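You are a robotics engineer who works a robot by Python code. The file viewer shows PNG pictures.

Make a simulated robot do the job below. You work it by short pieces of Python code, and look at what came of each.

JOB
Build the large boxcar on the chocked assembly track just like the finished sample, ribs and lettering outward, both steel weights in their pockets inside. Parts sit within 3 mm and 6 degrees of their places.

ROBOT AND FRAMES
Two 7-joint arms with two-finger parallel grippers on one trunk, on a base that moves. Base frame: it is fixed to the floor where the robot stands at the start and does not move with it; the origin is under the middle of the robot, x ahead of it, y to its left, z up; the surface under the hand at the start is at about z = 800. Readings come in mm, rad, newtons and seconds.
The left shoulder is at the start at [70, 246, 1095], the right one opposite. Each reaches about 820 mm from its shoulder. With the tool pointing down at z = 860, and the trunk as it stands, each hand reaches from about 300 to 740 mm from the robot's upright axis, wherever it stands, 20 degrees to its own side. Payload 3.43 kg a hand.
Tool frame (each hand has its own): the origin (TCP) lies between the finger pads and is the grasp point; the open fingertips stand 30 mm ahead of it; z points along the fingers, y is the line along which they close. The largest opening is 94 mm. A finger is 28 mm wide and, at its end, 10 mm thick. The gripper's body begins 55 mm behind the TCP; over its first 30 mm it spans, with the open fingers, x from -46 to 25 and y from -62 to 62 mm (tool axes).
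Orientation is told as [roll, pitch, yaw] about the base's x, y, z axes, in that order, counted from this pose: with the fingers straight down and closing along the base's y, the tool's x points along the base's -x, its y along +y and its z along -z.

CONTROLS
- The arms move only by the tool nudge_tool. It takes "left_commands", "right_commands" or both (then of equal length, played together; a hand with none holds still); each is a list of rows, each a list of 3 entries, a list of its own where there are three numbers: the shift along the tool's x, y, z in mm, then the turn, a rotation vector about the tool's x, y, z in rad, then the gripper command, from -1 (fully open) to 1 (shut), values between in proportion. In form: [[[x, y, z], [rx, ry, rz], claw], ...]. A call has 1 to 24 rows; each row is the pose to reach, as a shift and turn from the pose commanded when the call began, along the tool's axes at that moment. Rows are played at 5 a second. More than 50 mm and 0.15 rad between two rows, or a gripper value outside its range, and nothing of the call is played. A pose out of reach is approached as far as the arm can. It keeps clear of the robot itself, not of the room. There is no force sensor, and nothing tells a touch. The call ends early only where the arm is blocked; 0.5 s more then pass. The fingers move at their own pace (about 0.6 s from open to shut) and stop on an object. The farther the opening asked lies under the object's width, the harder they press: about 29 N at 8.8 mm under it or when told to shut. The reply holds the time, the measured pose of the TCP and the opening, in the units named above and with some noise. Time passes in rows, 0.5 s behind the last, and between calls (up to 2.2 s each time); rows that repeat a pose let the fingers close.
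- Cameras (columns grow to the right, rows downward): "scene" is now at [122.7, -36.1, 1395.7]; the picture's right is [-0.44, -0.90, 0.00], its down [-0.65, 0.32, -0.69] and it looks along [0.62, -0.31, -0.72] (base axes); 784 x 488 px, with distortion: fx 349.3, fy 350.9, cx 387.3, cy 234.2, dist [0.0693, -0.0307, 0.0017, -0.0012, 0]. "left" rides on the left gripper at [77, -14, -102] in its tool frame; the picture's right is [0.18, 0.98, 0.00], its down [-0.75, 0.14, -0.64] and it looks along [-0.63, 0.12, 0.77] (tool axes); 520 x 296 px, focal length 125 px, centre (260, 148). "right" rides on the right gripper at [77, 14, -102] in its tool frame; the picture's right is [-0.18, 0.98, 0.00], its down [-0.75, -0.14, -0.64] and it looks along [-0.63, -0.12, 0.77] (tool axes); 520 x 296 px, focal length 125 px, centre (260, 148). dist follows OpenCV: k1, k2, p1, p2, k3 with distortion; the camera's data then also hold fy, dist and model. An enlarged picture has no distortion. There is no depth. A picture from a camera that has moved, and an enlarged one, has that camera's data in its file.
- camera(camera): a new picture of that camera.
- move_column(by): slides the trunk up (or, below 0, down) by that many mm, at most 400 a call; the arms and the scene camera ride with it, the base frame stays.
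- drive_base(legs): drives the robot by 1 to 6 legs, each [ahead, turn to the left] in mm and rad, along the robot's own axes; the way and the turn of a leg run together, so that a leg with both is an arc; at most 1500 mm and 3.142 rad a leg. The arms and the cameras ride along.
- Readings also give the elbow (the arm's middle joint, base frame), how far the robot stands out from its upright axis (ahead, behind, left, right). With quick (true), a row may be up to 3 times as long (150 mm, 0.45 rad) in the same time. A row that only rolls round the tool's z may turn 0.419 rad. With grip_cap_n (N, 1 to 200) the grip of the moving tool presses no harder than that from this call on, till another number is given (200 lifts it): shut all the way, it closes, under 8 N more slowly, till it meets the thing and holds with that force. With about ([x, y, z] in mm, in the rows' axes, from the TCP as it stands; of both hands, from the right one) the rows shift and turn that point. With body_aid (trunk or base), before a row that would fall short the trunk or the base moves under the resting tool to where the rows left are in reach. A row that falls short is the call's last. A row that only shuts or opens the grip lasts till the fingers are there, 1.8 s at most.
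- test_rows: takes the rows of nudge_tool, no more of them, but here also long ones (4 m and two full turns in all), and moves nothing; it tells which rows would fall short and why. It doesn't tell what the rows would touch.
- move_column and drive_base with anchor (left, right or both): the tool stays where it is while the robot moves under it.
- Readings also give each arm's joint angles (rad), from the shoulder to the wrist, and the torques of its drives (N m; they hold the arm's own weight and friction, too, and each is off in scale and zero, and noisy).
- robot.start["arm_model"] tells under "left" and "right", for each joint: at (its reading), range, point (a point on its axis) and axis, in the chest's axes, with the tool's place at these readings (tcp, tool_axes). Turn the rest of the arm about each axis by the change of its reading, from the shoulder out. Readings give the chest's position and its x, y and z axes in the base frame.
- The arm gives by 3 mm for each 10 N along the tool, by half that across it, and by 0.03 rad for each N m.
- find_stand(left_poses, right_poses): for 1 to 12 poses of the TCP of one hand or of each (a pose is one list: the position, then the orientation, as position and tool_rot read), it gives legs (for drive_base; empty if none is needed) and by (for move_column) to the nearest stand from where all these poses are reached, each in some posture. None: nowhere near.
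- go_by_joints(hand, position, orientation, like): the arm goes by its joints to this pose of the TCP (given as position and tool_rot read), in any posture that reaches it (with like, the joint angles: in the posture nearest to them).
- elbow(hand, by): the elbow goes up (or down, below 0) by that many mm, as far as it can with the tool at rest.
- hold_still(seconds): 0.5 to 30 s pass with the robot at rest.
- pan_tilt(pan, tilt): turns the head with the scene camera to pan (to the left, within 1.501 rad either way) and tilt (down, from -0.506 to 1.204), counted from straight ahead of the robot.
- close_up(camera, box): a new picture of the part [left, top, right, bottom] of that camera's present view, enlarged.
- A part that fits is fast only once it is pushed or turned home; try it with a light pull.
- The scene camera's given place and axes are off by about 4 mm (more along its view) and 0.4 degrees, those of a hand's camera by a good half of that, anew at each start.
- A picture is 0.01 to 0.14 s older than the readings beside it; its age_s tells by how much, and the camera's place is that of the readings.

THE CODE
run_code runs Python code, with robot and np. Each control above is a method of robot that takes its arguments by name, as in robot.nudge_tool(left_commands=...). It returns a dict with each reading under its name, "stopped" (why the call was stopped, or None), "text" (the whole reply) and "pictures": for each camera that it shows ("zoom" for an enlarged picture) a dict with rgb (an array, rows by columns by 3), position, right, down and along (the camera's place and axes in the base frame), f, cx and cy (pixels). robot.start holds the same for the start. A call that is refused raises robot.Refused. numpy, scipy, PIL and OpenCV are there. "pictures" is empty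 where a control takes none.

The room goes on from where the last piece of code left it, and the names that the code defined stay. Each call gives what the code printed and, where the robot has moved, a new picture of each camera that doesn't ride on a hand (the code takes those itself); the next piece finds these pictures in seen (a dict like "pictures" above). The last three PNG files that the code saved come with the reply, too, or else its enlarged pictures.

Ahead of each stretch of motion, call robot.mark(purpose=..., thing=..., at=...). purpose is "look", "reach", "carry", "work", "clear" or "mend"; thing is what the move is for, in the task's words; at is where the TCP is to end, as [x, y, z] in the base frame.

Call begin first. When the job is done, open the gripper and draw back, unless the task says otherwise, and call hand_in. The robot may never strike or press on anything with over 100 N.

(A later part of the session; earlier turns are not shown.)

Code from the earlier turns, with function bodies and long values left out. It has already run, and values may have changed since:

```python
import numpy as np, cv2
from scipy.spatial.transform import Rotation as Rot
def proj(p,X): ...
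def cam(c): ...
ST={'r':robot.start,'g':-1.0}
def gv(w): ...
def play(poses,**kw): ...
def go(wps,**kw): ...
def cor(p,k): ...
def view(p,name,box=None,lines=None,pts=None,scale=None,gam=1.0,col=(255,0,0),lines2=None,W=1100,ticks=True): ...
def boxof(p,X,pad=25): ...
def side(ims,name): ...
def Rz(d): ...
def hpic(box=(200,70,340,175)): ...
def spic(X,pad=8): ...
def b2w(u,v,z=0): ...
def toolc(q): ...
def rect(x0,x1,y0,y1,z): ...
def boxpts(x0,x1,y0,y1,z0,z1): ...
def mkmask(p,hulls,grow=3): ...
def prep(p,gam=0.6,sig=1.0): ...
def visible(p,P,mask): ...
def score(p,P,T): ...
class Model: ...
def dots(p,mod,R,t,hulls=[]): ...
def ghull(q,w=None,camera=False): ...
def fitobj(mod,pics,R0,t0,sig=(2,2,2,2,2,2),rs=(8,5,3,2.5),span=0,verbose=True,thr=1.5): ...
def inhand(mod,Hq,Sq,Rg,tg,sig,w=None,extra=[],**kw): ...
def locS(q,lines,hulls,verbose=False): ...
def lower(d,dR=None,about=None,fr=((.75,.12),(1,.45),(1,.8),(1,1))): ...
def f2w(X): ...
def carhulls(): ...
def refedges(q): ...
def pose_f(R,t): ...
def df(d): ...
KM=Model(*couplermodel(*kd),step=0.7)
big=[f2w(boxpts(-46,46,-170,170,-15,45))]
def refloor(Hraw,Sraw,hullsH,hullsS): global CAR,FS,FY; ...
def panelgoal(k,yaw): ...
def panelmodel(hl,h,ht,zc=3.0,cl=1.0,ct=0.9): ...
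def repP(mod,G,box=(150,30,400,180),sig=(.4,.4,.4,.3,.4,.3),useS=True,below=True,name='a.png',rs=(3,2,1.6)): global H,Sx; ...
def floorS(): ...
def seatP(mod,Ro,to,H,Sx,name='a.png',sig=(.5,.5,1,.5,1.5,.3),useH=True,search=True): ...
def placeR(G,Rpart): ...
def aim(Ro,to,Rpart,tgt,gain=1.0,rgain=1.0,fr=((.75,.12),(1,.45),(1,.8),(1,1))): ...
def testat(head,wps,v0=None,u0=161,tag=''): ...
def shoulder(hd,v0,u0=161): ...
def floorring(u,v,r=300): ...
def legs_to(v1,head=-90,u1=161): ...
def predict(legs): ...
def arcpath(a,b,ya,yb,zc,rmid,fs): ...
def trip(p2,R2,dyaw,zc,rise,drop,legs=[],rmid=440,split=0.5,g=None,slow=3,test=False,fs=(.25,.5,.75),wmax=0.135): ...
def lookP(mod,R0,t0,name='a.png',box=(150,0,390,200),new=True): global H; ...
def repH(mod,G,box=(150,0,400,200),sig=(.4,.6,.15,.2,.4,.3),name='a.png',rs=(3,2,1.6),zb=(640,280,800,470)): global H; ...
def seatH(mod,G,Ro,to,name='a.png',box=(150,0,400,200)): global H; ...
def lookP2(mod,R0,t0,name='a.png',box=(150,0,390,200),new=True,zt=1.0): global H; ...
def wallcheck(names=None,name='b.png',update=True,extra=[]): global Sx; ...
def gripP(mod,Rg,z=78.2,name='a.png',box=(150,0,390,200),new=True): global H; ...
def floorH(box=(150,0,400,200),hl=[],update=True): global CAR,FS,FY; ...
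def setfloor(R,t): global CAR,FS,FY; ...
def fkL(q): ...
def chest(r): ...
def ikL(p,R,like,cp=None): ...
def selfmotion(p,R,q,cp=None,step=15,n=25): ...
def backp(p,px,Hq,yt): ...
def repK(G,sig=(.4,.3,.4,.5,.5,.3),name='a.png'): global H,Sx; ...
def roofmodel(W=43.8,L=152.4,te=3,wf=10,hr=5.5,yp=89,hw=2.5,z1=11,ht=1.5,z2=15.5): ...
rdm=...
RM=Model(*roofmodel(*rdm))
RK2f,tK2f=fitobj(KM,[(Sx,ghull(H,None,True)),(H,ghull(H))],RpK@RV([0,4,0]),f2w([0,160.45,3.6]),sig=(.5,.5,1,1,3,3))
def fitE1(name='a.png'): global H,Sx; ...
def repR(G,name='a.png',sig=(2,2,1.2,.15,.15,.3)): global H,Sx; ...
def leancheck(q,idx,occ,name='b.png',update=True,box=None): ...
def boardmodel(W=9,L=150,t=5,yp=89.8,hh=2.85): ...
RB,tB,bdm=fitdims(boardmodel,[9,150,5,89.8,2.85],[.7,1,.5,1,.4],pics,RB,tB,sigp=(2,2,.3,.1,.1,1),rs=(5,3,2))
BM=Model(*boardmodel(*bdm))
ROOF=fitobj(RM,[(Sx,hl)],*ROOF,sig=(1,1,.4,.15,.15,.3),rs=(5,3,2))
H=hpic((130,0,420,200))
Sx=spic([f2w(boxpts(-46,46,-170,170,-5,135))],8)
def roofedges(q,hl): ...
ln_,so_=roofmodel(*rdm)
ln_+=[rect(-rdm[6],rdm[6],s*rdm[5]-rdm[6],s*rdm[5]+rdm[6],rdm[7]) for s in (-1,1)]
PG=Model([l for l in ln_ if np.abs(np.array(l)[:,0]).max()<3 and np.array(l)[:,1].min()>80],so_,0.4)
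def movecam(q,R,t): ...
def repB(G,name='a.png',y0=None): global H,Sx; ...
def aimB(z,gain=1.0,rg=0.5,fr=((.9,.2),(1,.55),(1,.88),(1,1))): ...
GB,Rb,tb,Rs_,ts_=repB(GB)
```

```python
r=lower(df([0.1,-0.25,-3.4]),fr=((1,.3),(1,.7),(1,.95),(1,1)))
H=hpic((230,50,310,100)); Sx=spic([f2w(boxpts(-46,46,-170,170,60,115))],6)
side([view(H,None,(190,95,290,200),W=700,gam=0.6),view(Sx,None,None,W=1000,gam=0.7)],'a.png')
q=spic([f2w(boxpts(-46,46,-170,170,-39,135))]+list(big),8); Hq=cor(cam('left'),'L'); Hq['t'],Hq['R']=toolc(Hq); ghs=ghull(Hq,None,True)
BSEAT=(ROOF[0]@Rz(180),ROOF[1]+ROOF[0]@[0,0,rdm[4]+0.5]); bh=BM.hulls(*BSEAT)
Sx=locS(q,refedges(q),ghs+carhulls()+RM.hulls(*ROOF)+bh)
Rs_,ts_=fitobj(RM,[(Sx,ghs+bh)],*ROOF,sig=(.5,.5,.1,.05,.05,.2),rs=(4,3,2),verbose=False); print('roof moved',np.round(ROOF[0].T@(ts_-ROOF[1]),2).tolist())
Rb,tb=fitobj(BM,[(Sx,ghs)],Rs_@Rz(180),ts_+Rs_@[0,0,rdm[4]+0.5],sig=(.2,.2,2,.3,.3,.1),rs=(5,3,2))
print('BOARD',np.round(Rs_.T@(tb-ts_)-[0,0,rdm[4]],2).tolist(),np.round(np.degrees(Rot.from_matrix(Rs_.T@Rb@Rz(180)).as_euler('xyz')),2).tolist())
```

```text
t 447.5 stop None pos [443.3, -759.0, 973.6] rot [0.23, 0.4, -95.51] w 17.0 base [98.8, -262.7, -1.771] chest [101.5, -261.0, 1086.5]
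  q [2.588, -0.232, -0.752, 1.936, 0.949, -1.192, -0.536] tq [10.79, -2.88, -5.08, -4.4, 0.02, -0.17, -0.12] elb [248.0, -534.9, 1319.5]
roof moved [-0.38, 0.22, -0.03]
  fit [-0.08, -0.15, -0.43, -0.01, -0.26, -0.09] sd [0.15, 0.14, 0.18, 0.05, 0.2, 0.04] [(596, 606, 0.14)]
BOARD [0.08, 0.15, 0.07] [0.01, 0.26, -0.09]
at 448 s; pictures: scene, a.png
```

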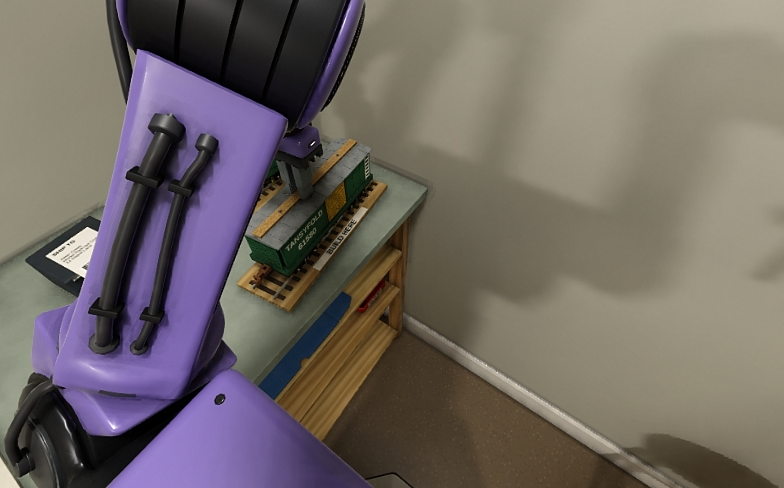

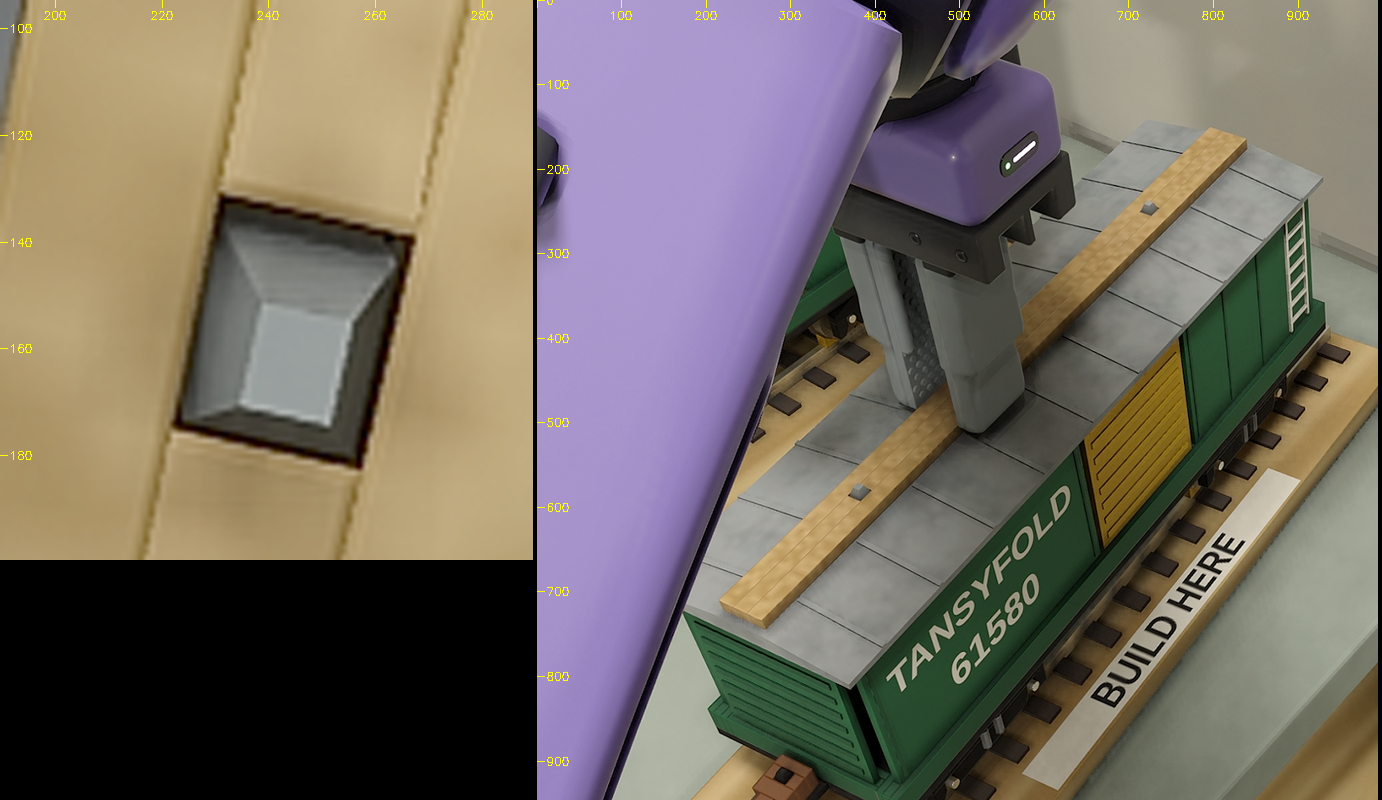

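```python
r=lower(np.array([0,0,-1.3]),fr=((1,.6),(1,1)))
pc=b2w(715,-640,1050)
p0=ST['cp'].copy(); R0_=ST['cR']
robot.mark(purpose='clear',thing='running board',at=pc.tolist())
pre=[(p0+[0,0,1.6],R0_,1.0),(p0+[0,0,1.8],R0_,gv(26)),(p0+[0,0,2.5],R0_,gv(34))]
r=play(pre)
r=go([(p0+[0,0,45],None,gv(50)),(pc,None,-1.0)],blend=0.7)
H=hpic((40,0,330,220)); H['w']=r['left_gripper_width']
view(H,'a.png',None,W=1300,gam=0.6)
```

```text
t 448.3 stop None pos [443.4, -759.1, 973.3] rot [0.29, 0.4, -95.51] w 17.0 base [98.8, -262.7, -1.771] chest [101.4, -260.8, 1086.5]
  q [2.587, -0.232, -0.75, 1.936, 0.949, -1.19, -0.536] tq [10.28, -2.75, -4.81, -4.06, 0.04, -0.09, -0.11] elb [247.3, -535.9, 1318.4]
t 449.7 stop None pos [443.3, -758.5, 973.3] rot [0.23, 0.52, -95.4] w 33.9 base [98.8, -262.7, -1.771] chest [101.6, -261.1, 1086.5]
  q [2.59, -0.232, -0.75, 1.934, 0.948, -1.196, -0.531] tq [11.42, -2.97, -5.44, -4.89, 0.0, -0.3, -0.04] elb [248.4, -536.2, 1322.2]
t 452.2 stop None pos [566.6, -776.8, 1049.1] rot [0.46, 0.34, -95.45] w 93.9 base [98.8, -262.7, -1.771] chest [101.6, -261.0, 1086.5]
  q [2.595, 0.054, -0.946, 1.56, 0.841, -1.459, -0.499] tq [11.59, -8.0, -4.27, -6.07, 0.01, -0.31, -0.05] elb [334.3, -549.7, 1324.7]
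at 452 s; pictures: scene, a.png
```

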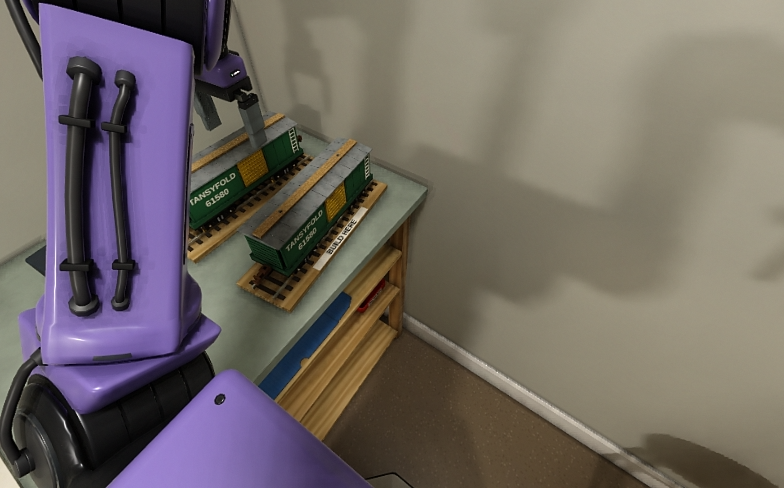

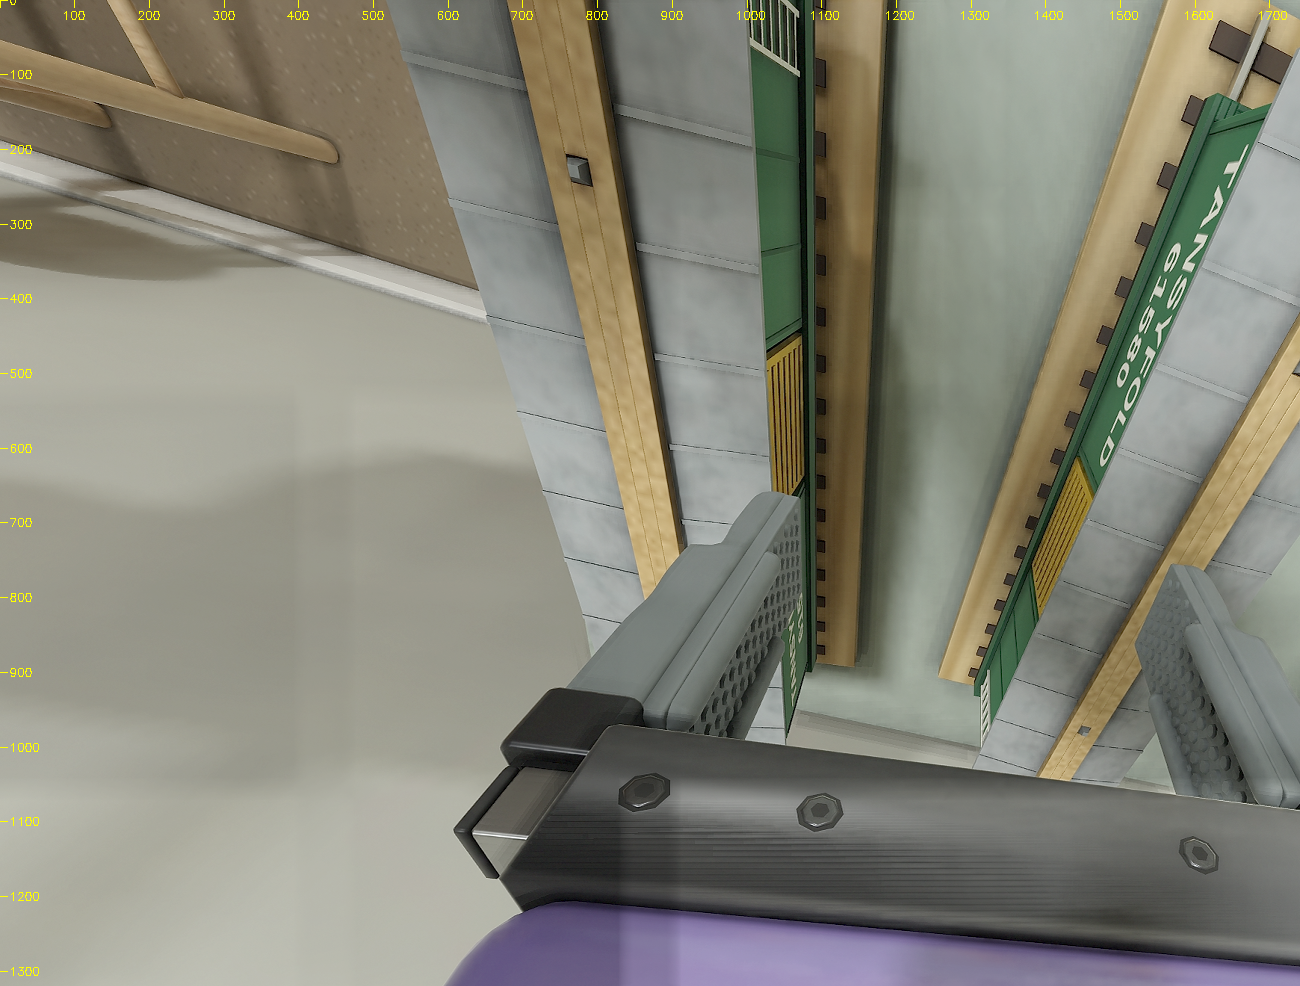

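```python
pc=b2w(790,-290,1040)
robot.mark(purpose='clear',thing='boxcar',at=pc.tolist())
r=go([(b2w(770,-470,1050),None,None),(pc,None,None)],blend=0.7)
Hq=cor(cam('left'),'L'); Hq['t'],Hq['R']=toolc(Hq); hl=ghull(Hq,None,True)
rh=RM.hulls(*ROOF); bh=BM.hulls(*BSEAT)
refloor(None,spic(big,10),[],hl+rh)
q=spic([f2w(boxpts(-70,290,-215,215,-39,115))]+list(big),8); Sx=locS(q,refedges(q),hl+carhulls()+rh)
ROOF=fitobj(RM,[(Sx,hl+bh)],*ROOF,sig=(1,1,.4,.15,.15,.3),rs=(5,3,2)); print('ROOF',*pose_f(*ROOF))
Rb,tb=fitobj(BM,[(Sx,hl)],ROOF[0]@Rz(180),ROOF[1]+ROOF[0]@[0,0,rdm[4]],sig=(.3,.3,1,.3,.3,.2),rs=(5,3,2)); print('BOARD',*pose_f(Rb,tb))
Rk,tk=fitobj(KM,[(Sx,hl)],RK2f,tK2f,sig=(.4,.4,.5,1,2,2),rs=(4,3,2)); print('COUPLER',*pose_f(Rk,tk))
view(Sx,'a.png',W=1600,gam=0.6)
```

```text
t 454.8 stop None pos [713.2, -449.5, 1039.6] rot [0.4, 0.4, -95.57] w 93.9 base [98.8, -262.7, -1.771] chest [101.6, -261.3, 1086.2]
  q [2.698, 0.236, -1.766, 1.892, 0.911, -1.368, -1.515] tq [1.39, -10.24, -5.12, -5.58, -0.04, -0.17, -0.04] elb [401.6, -506.3, 1337.6]
  fit [0.01, 0.05, 0.0, -0.0, -0.0, -0.0] sd [0.07, 0.1, 0.05, 0.03, 0.03, 0.04] [(192, 224, 0.31)]
floor on track [0.25, 0.45, 39.16] -0.45
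  fit [-0.55, 0.12, 0.07, 0.01, -0.04, 0.02] sd [0.21, 0.19, 0.26, 0.05, 0.05, 0.04] [(895, 962, 0.09)]
ROOF [-0.71, 0.43, 83.37] [0.31, -0.09, 0.09]
  fit [-0.09, -0.12, -0.06, 0.03, -0.27, -0.11] sd [0.21, 0.19, 0.25, 0.06, 0.17, 0.05] [(823, 833, 0.13)]
BOARD [-0.63, 0.53, 87.67] [-0.28, -0.18, 179.98]
  fit [-0.15, -0.06, 0.14, -0.78, 0.82, -0.18] sd [0.15, 0.24, 0.36, 0.55, 0.5, 0.33] [(304, 365, 0.32)]
COUPLER [-0.3, 160.26, 3.96] [-1.97, 3.62, 90.02]
at 455 s; pictures: scene, a.png
```

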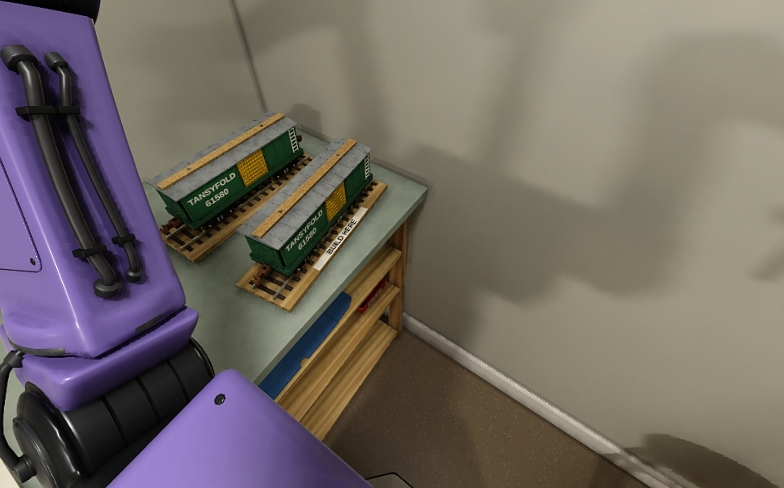

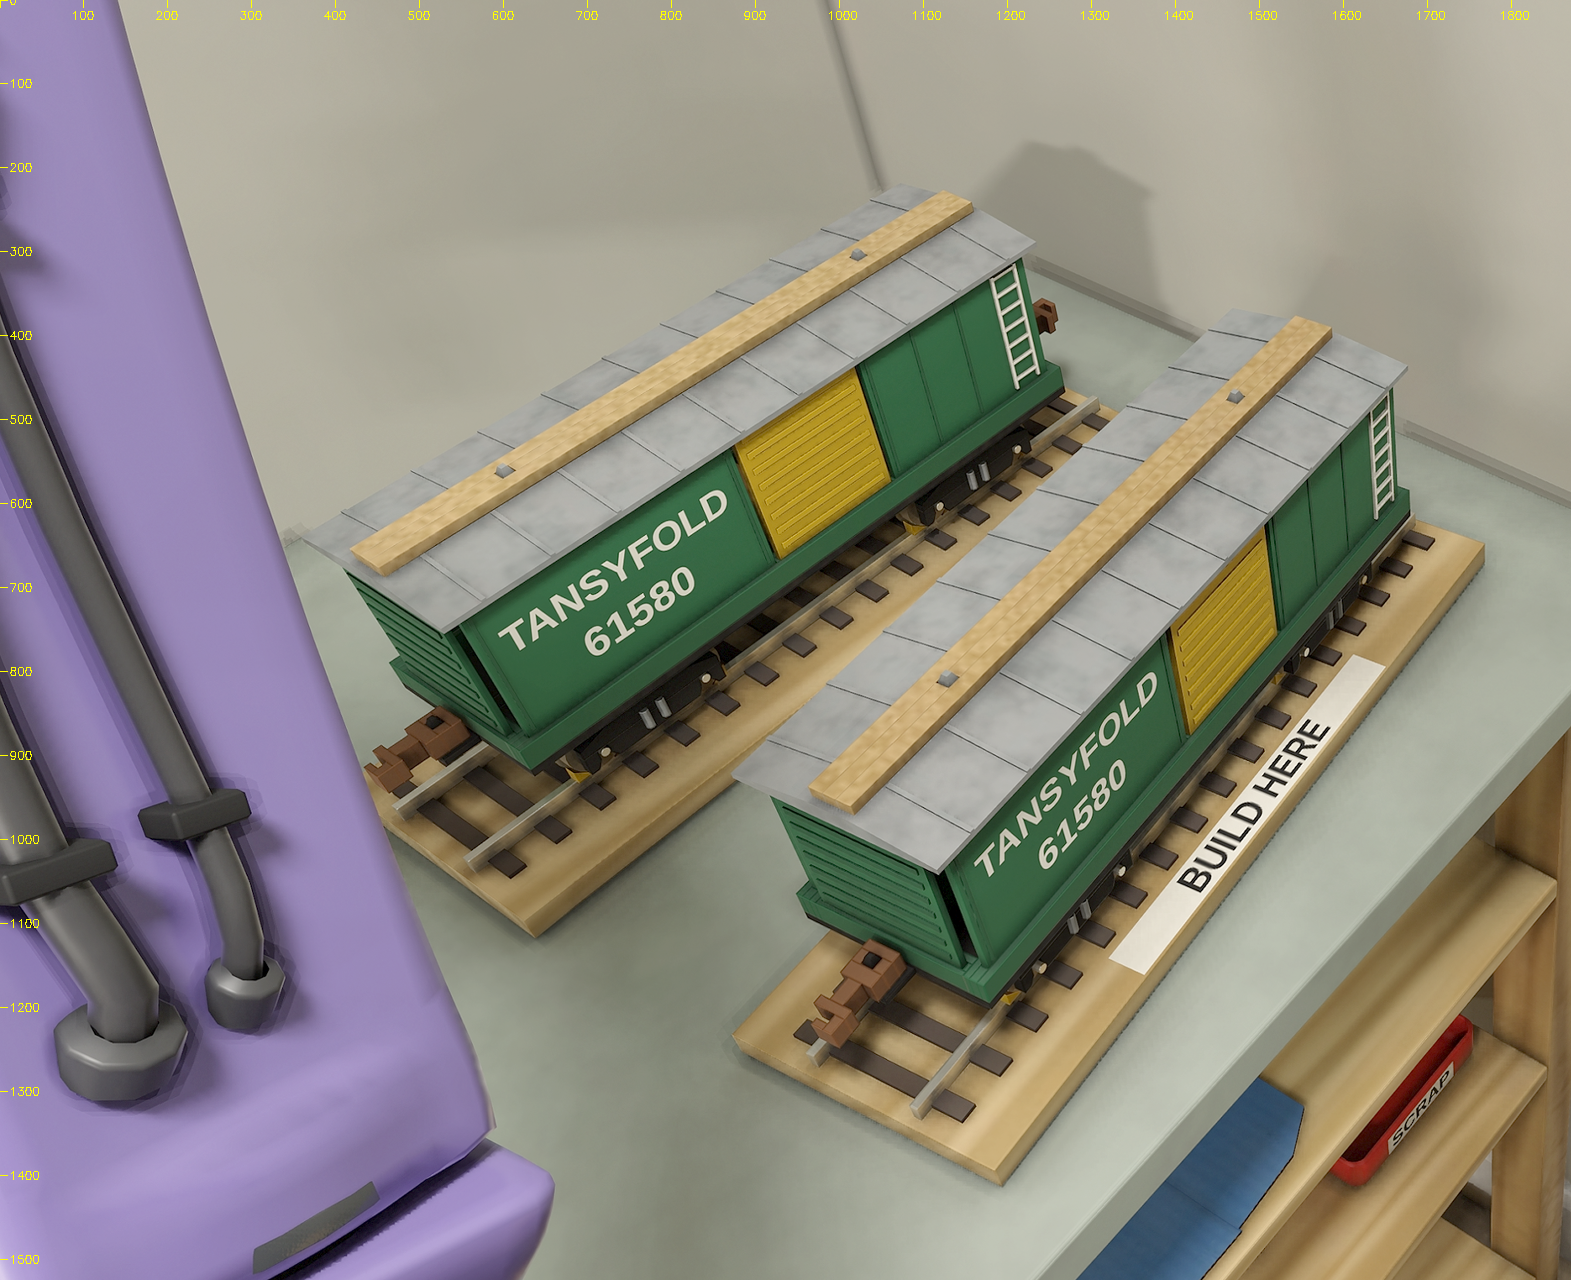

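```python
r = robot.camera(camera="scene")
from PIL import Image
p = r["pictures"]["scene"]
Image.fromarray(p["rgb"]).resize((1568,976), Image.LANCZOS).save("final_scene.png")
print(r["text"][:1500])
```

```text
taken
at 455 s; pictures: final_scene.png
```

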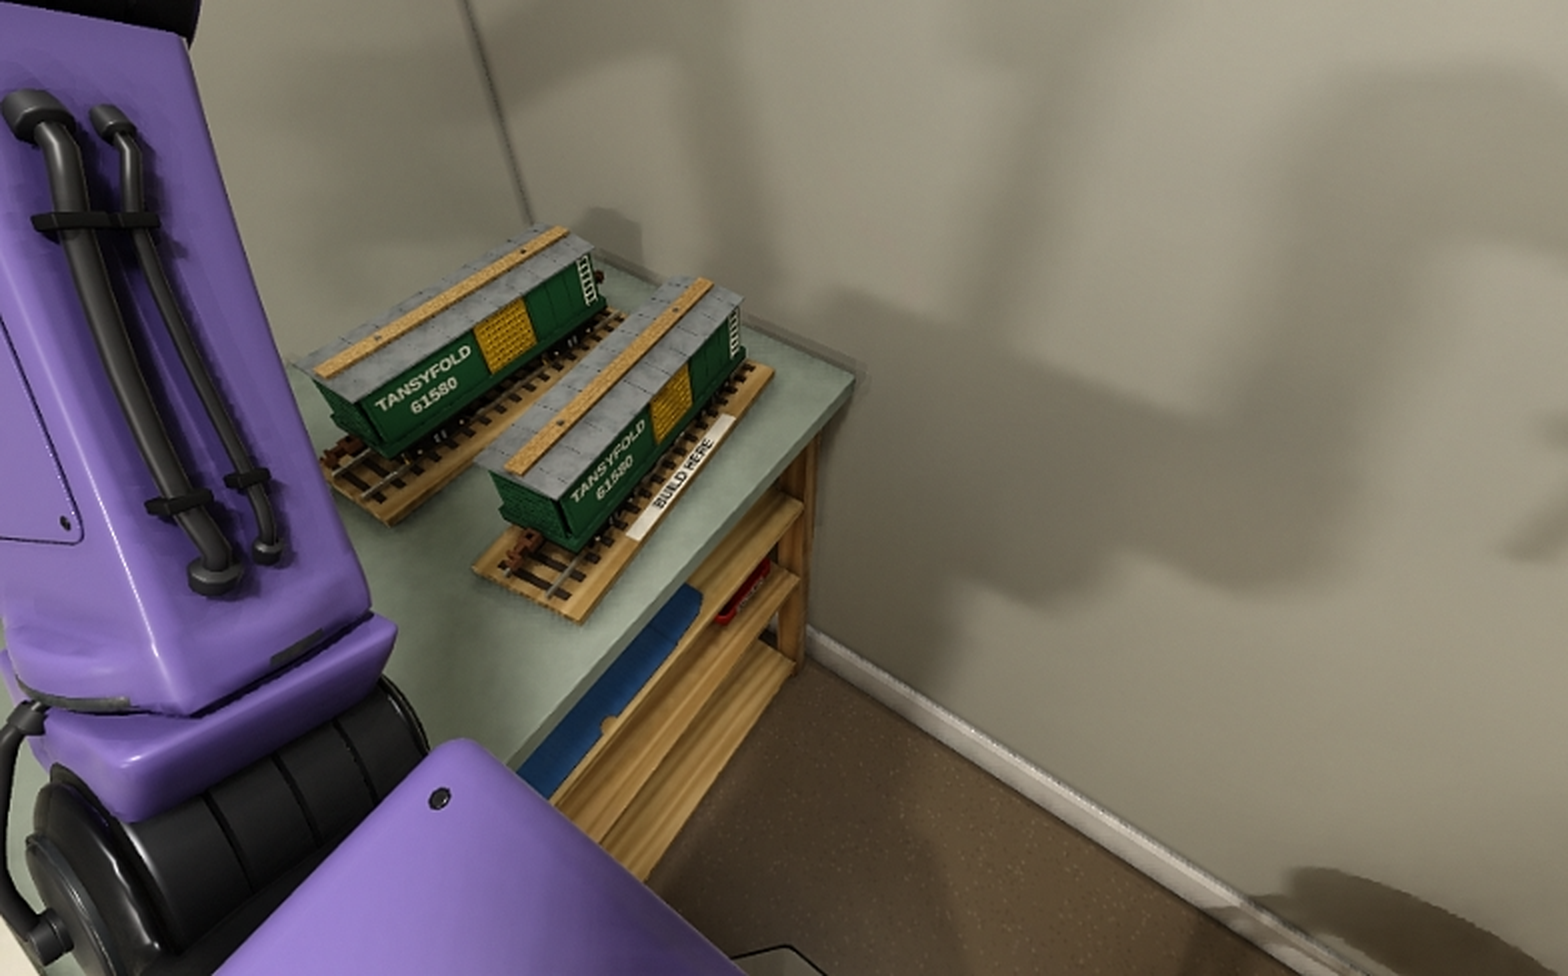

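Request:
hand_in()

```text
Handed in.
```

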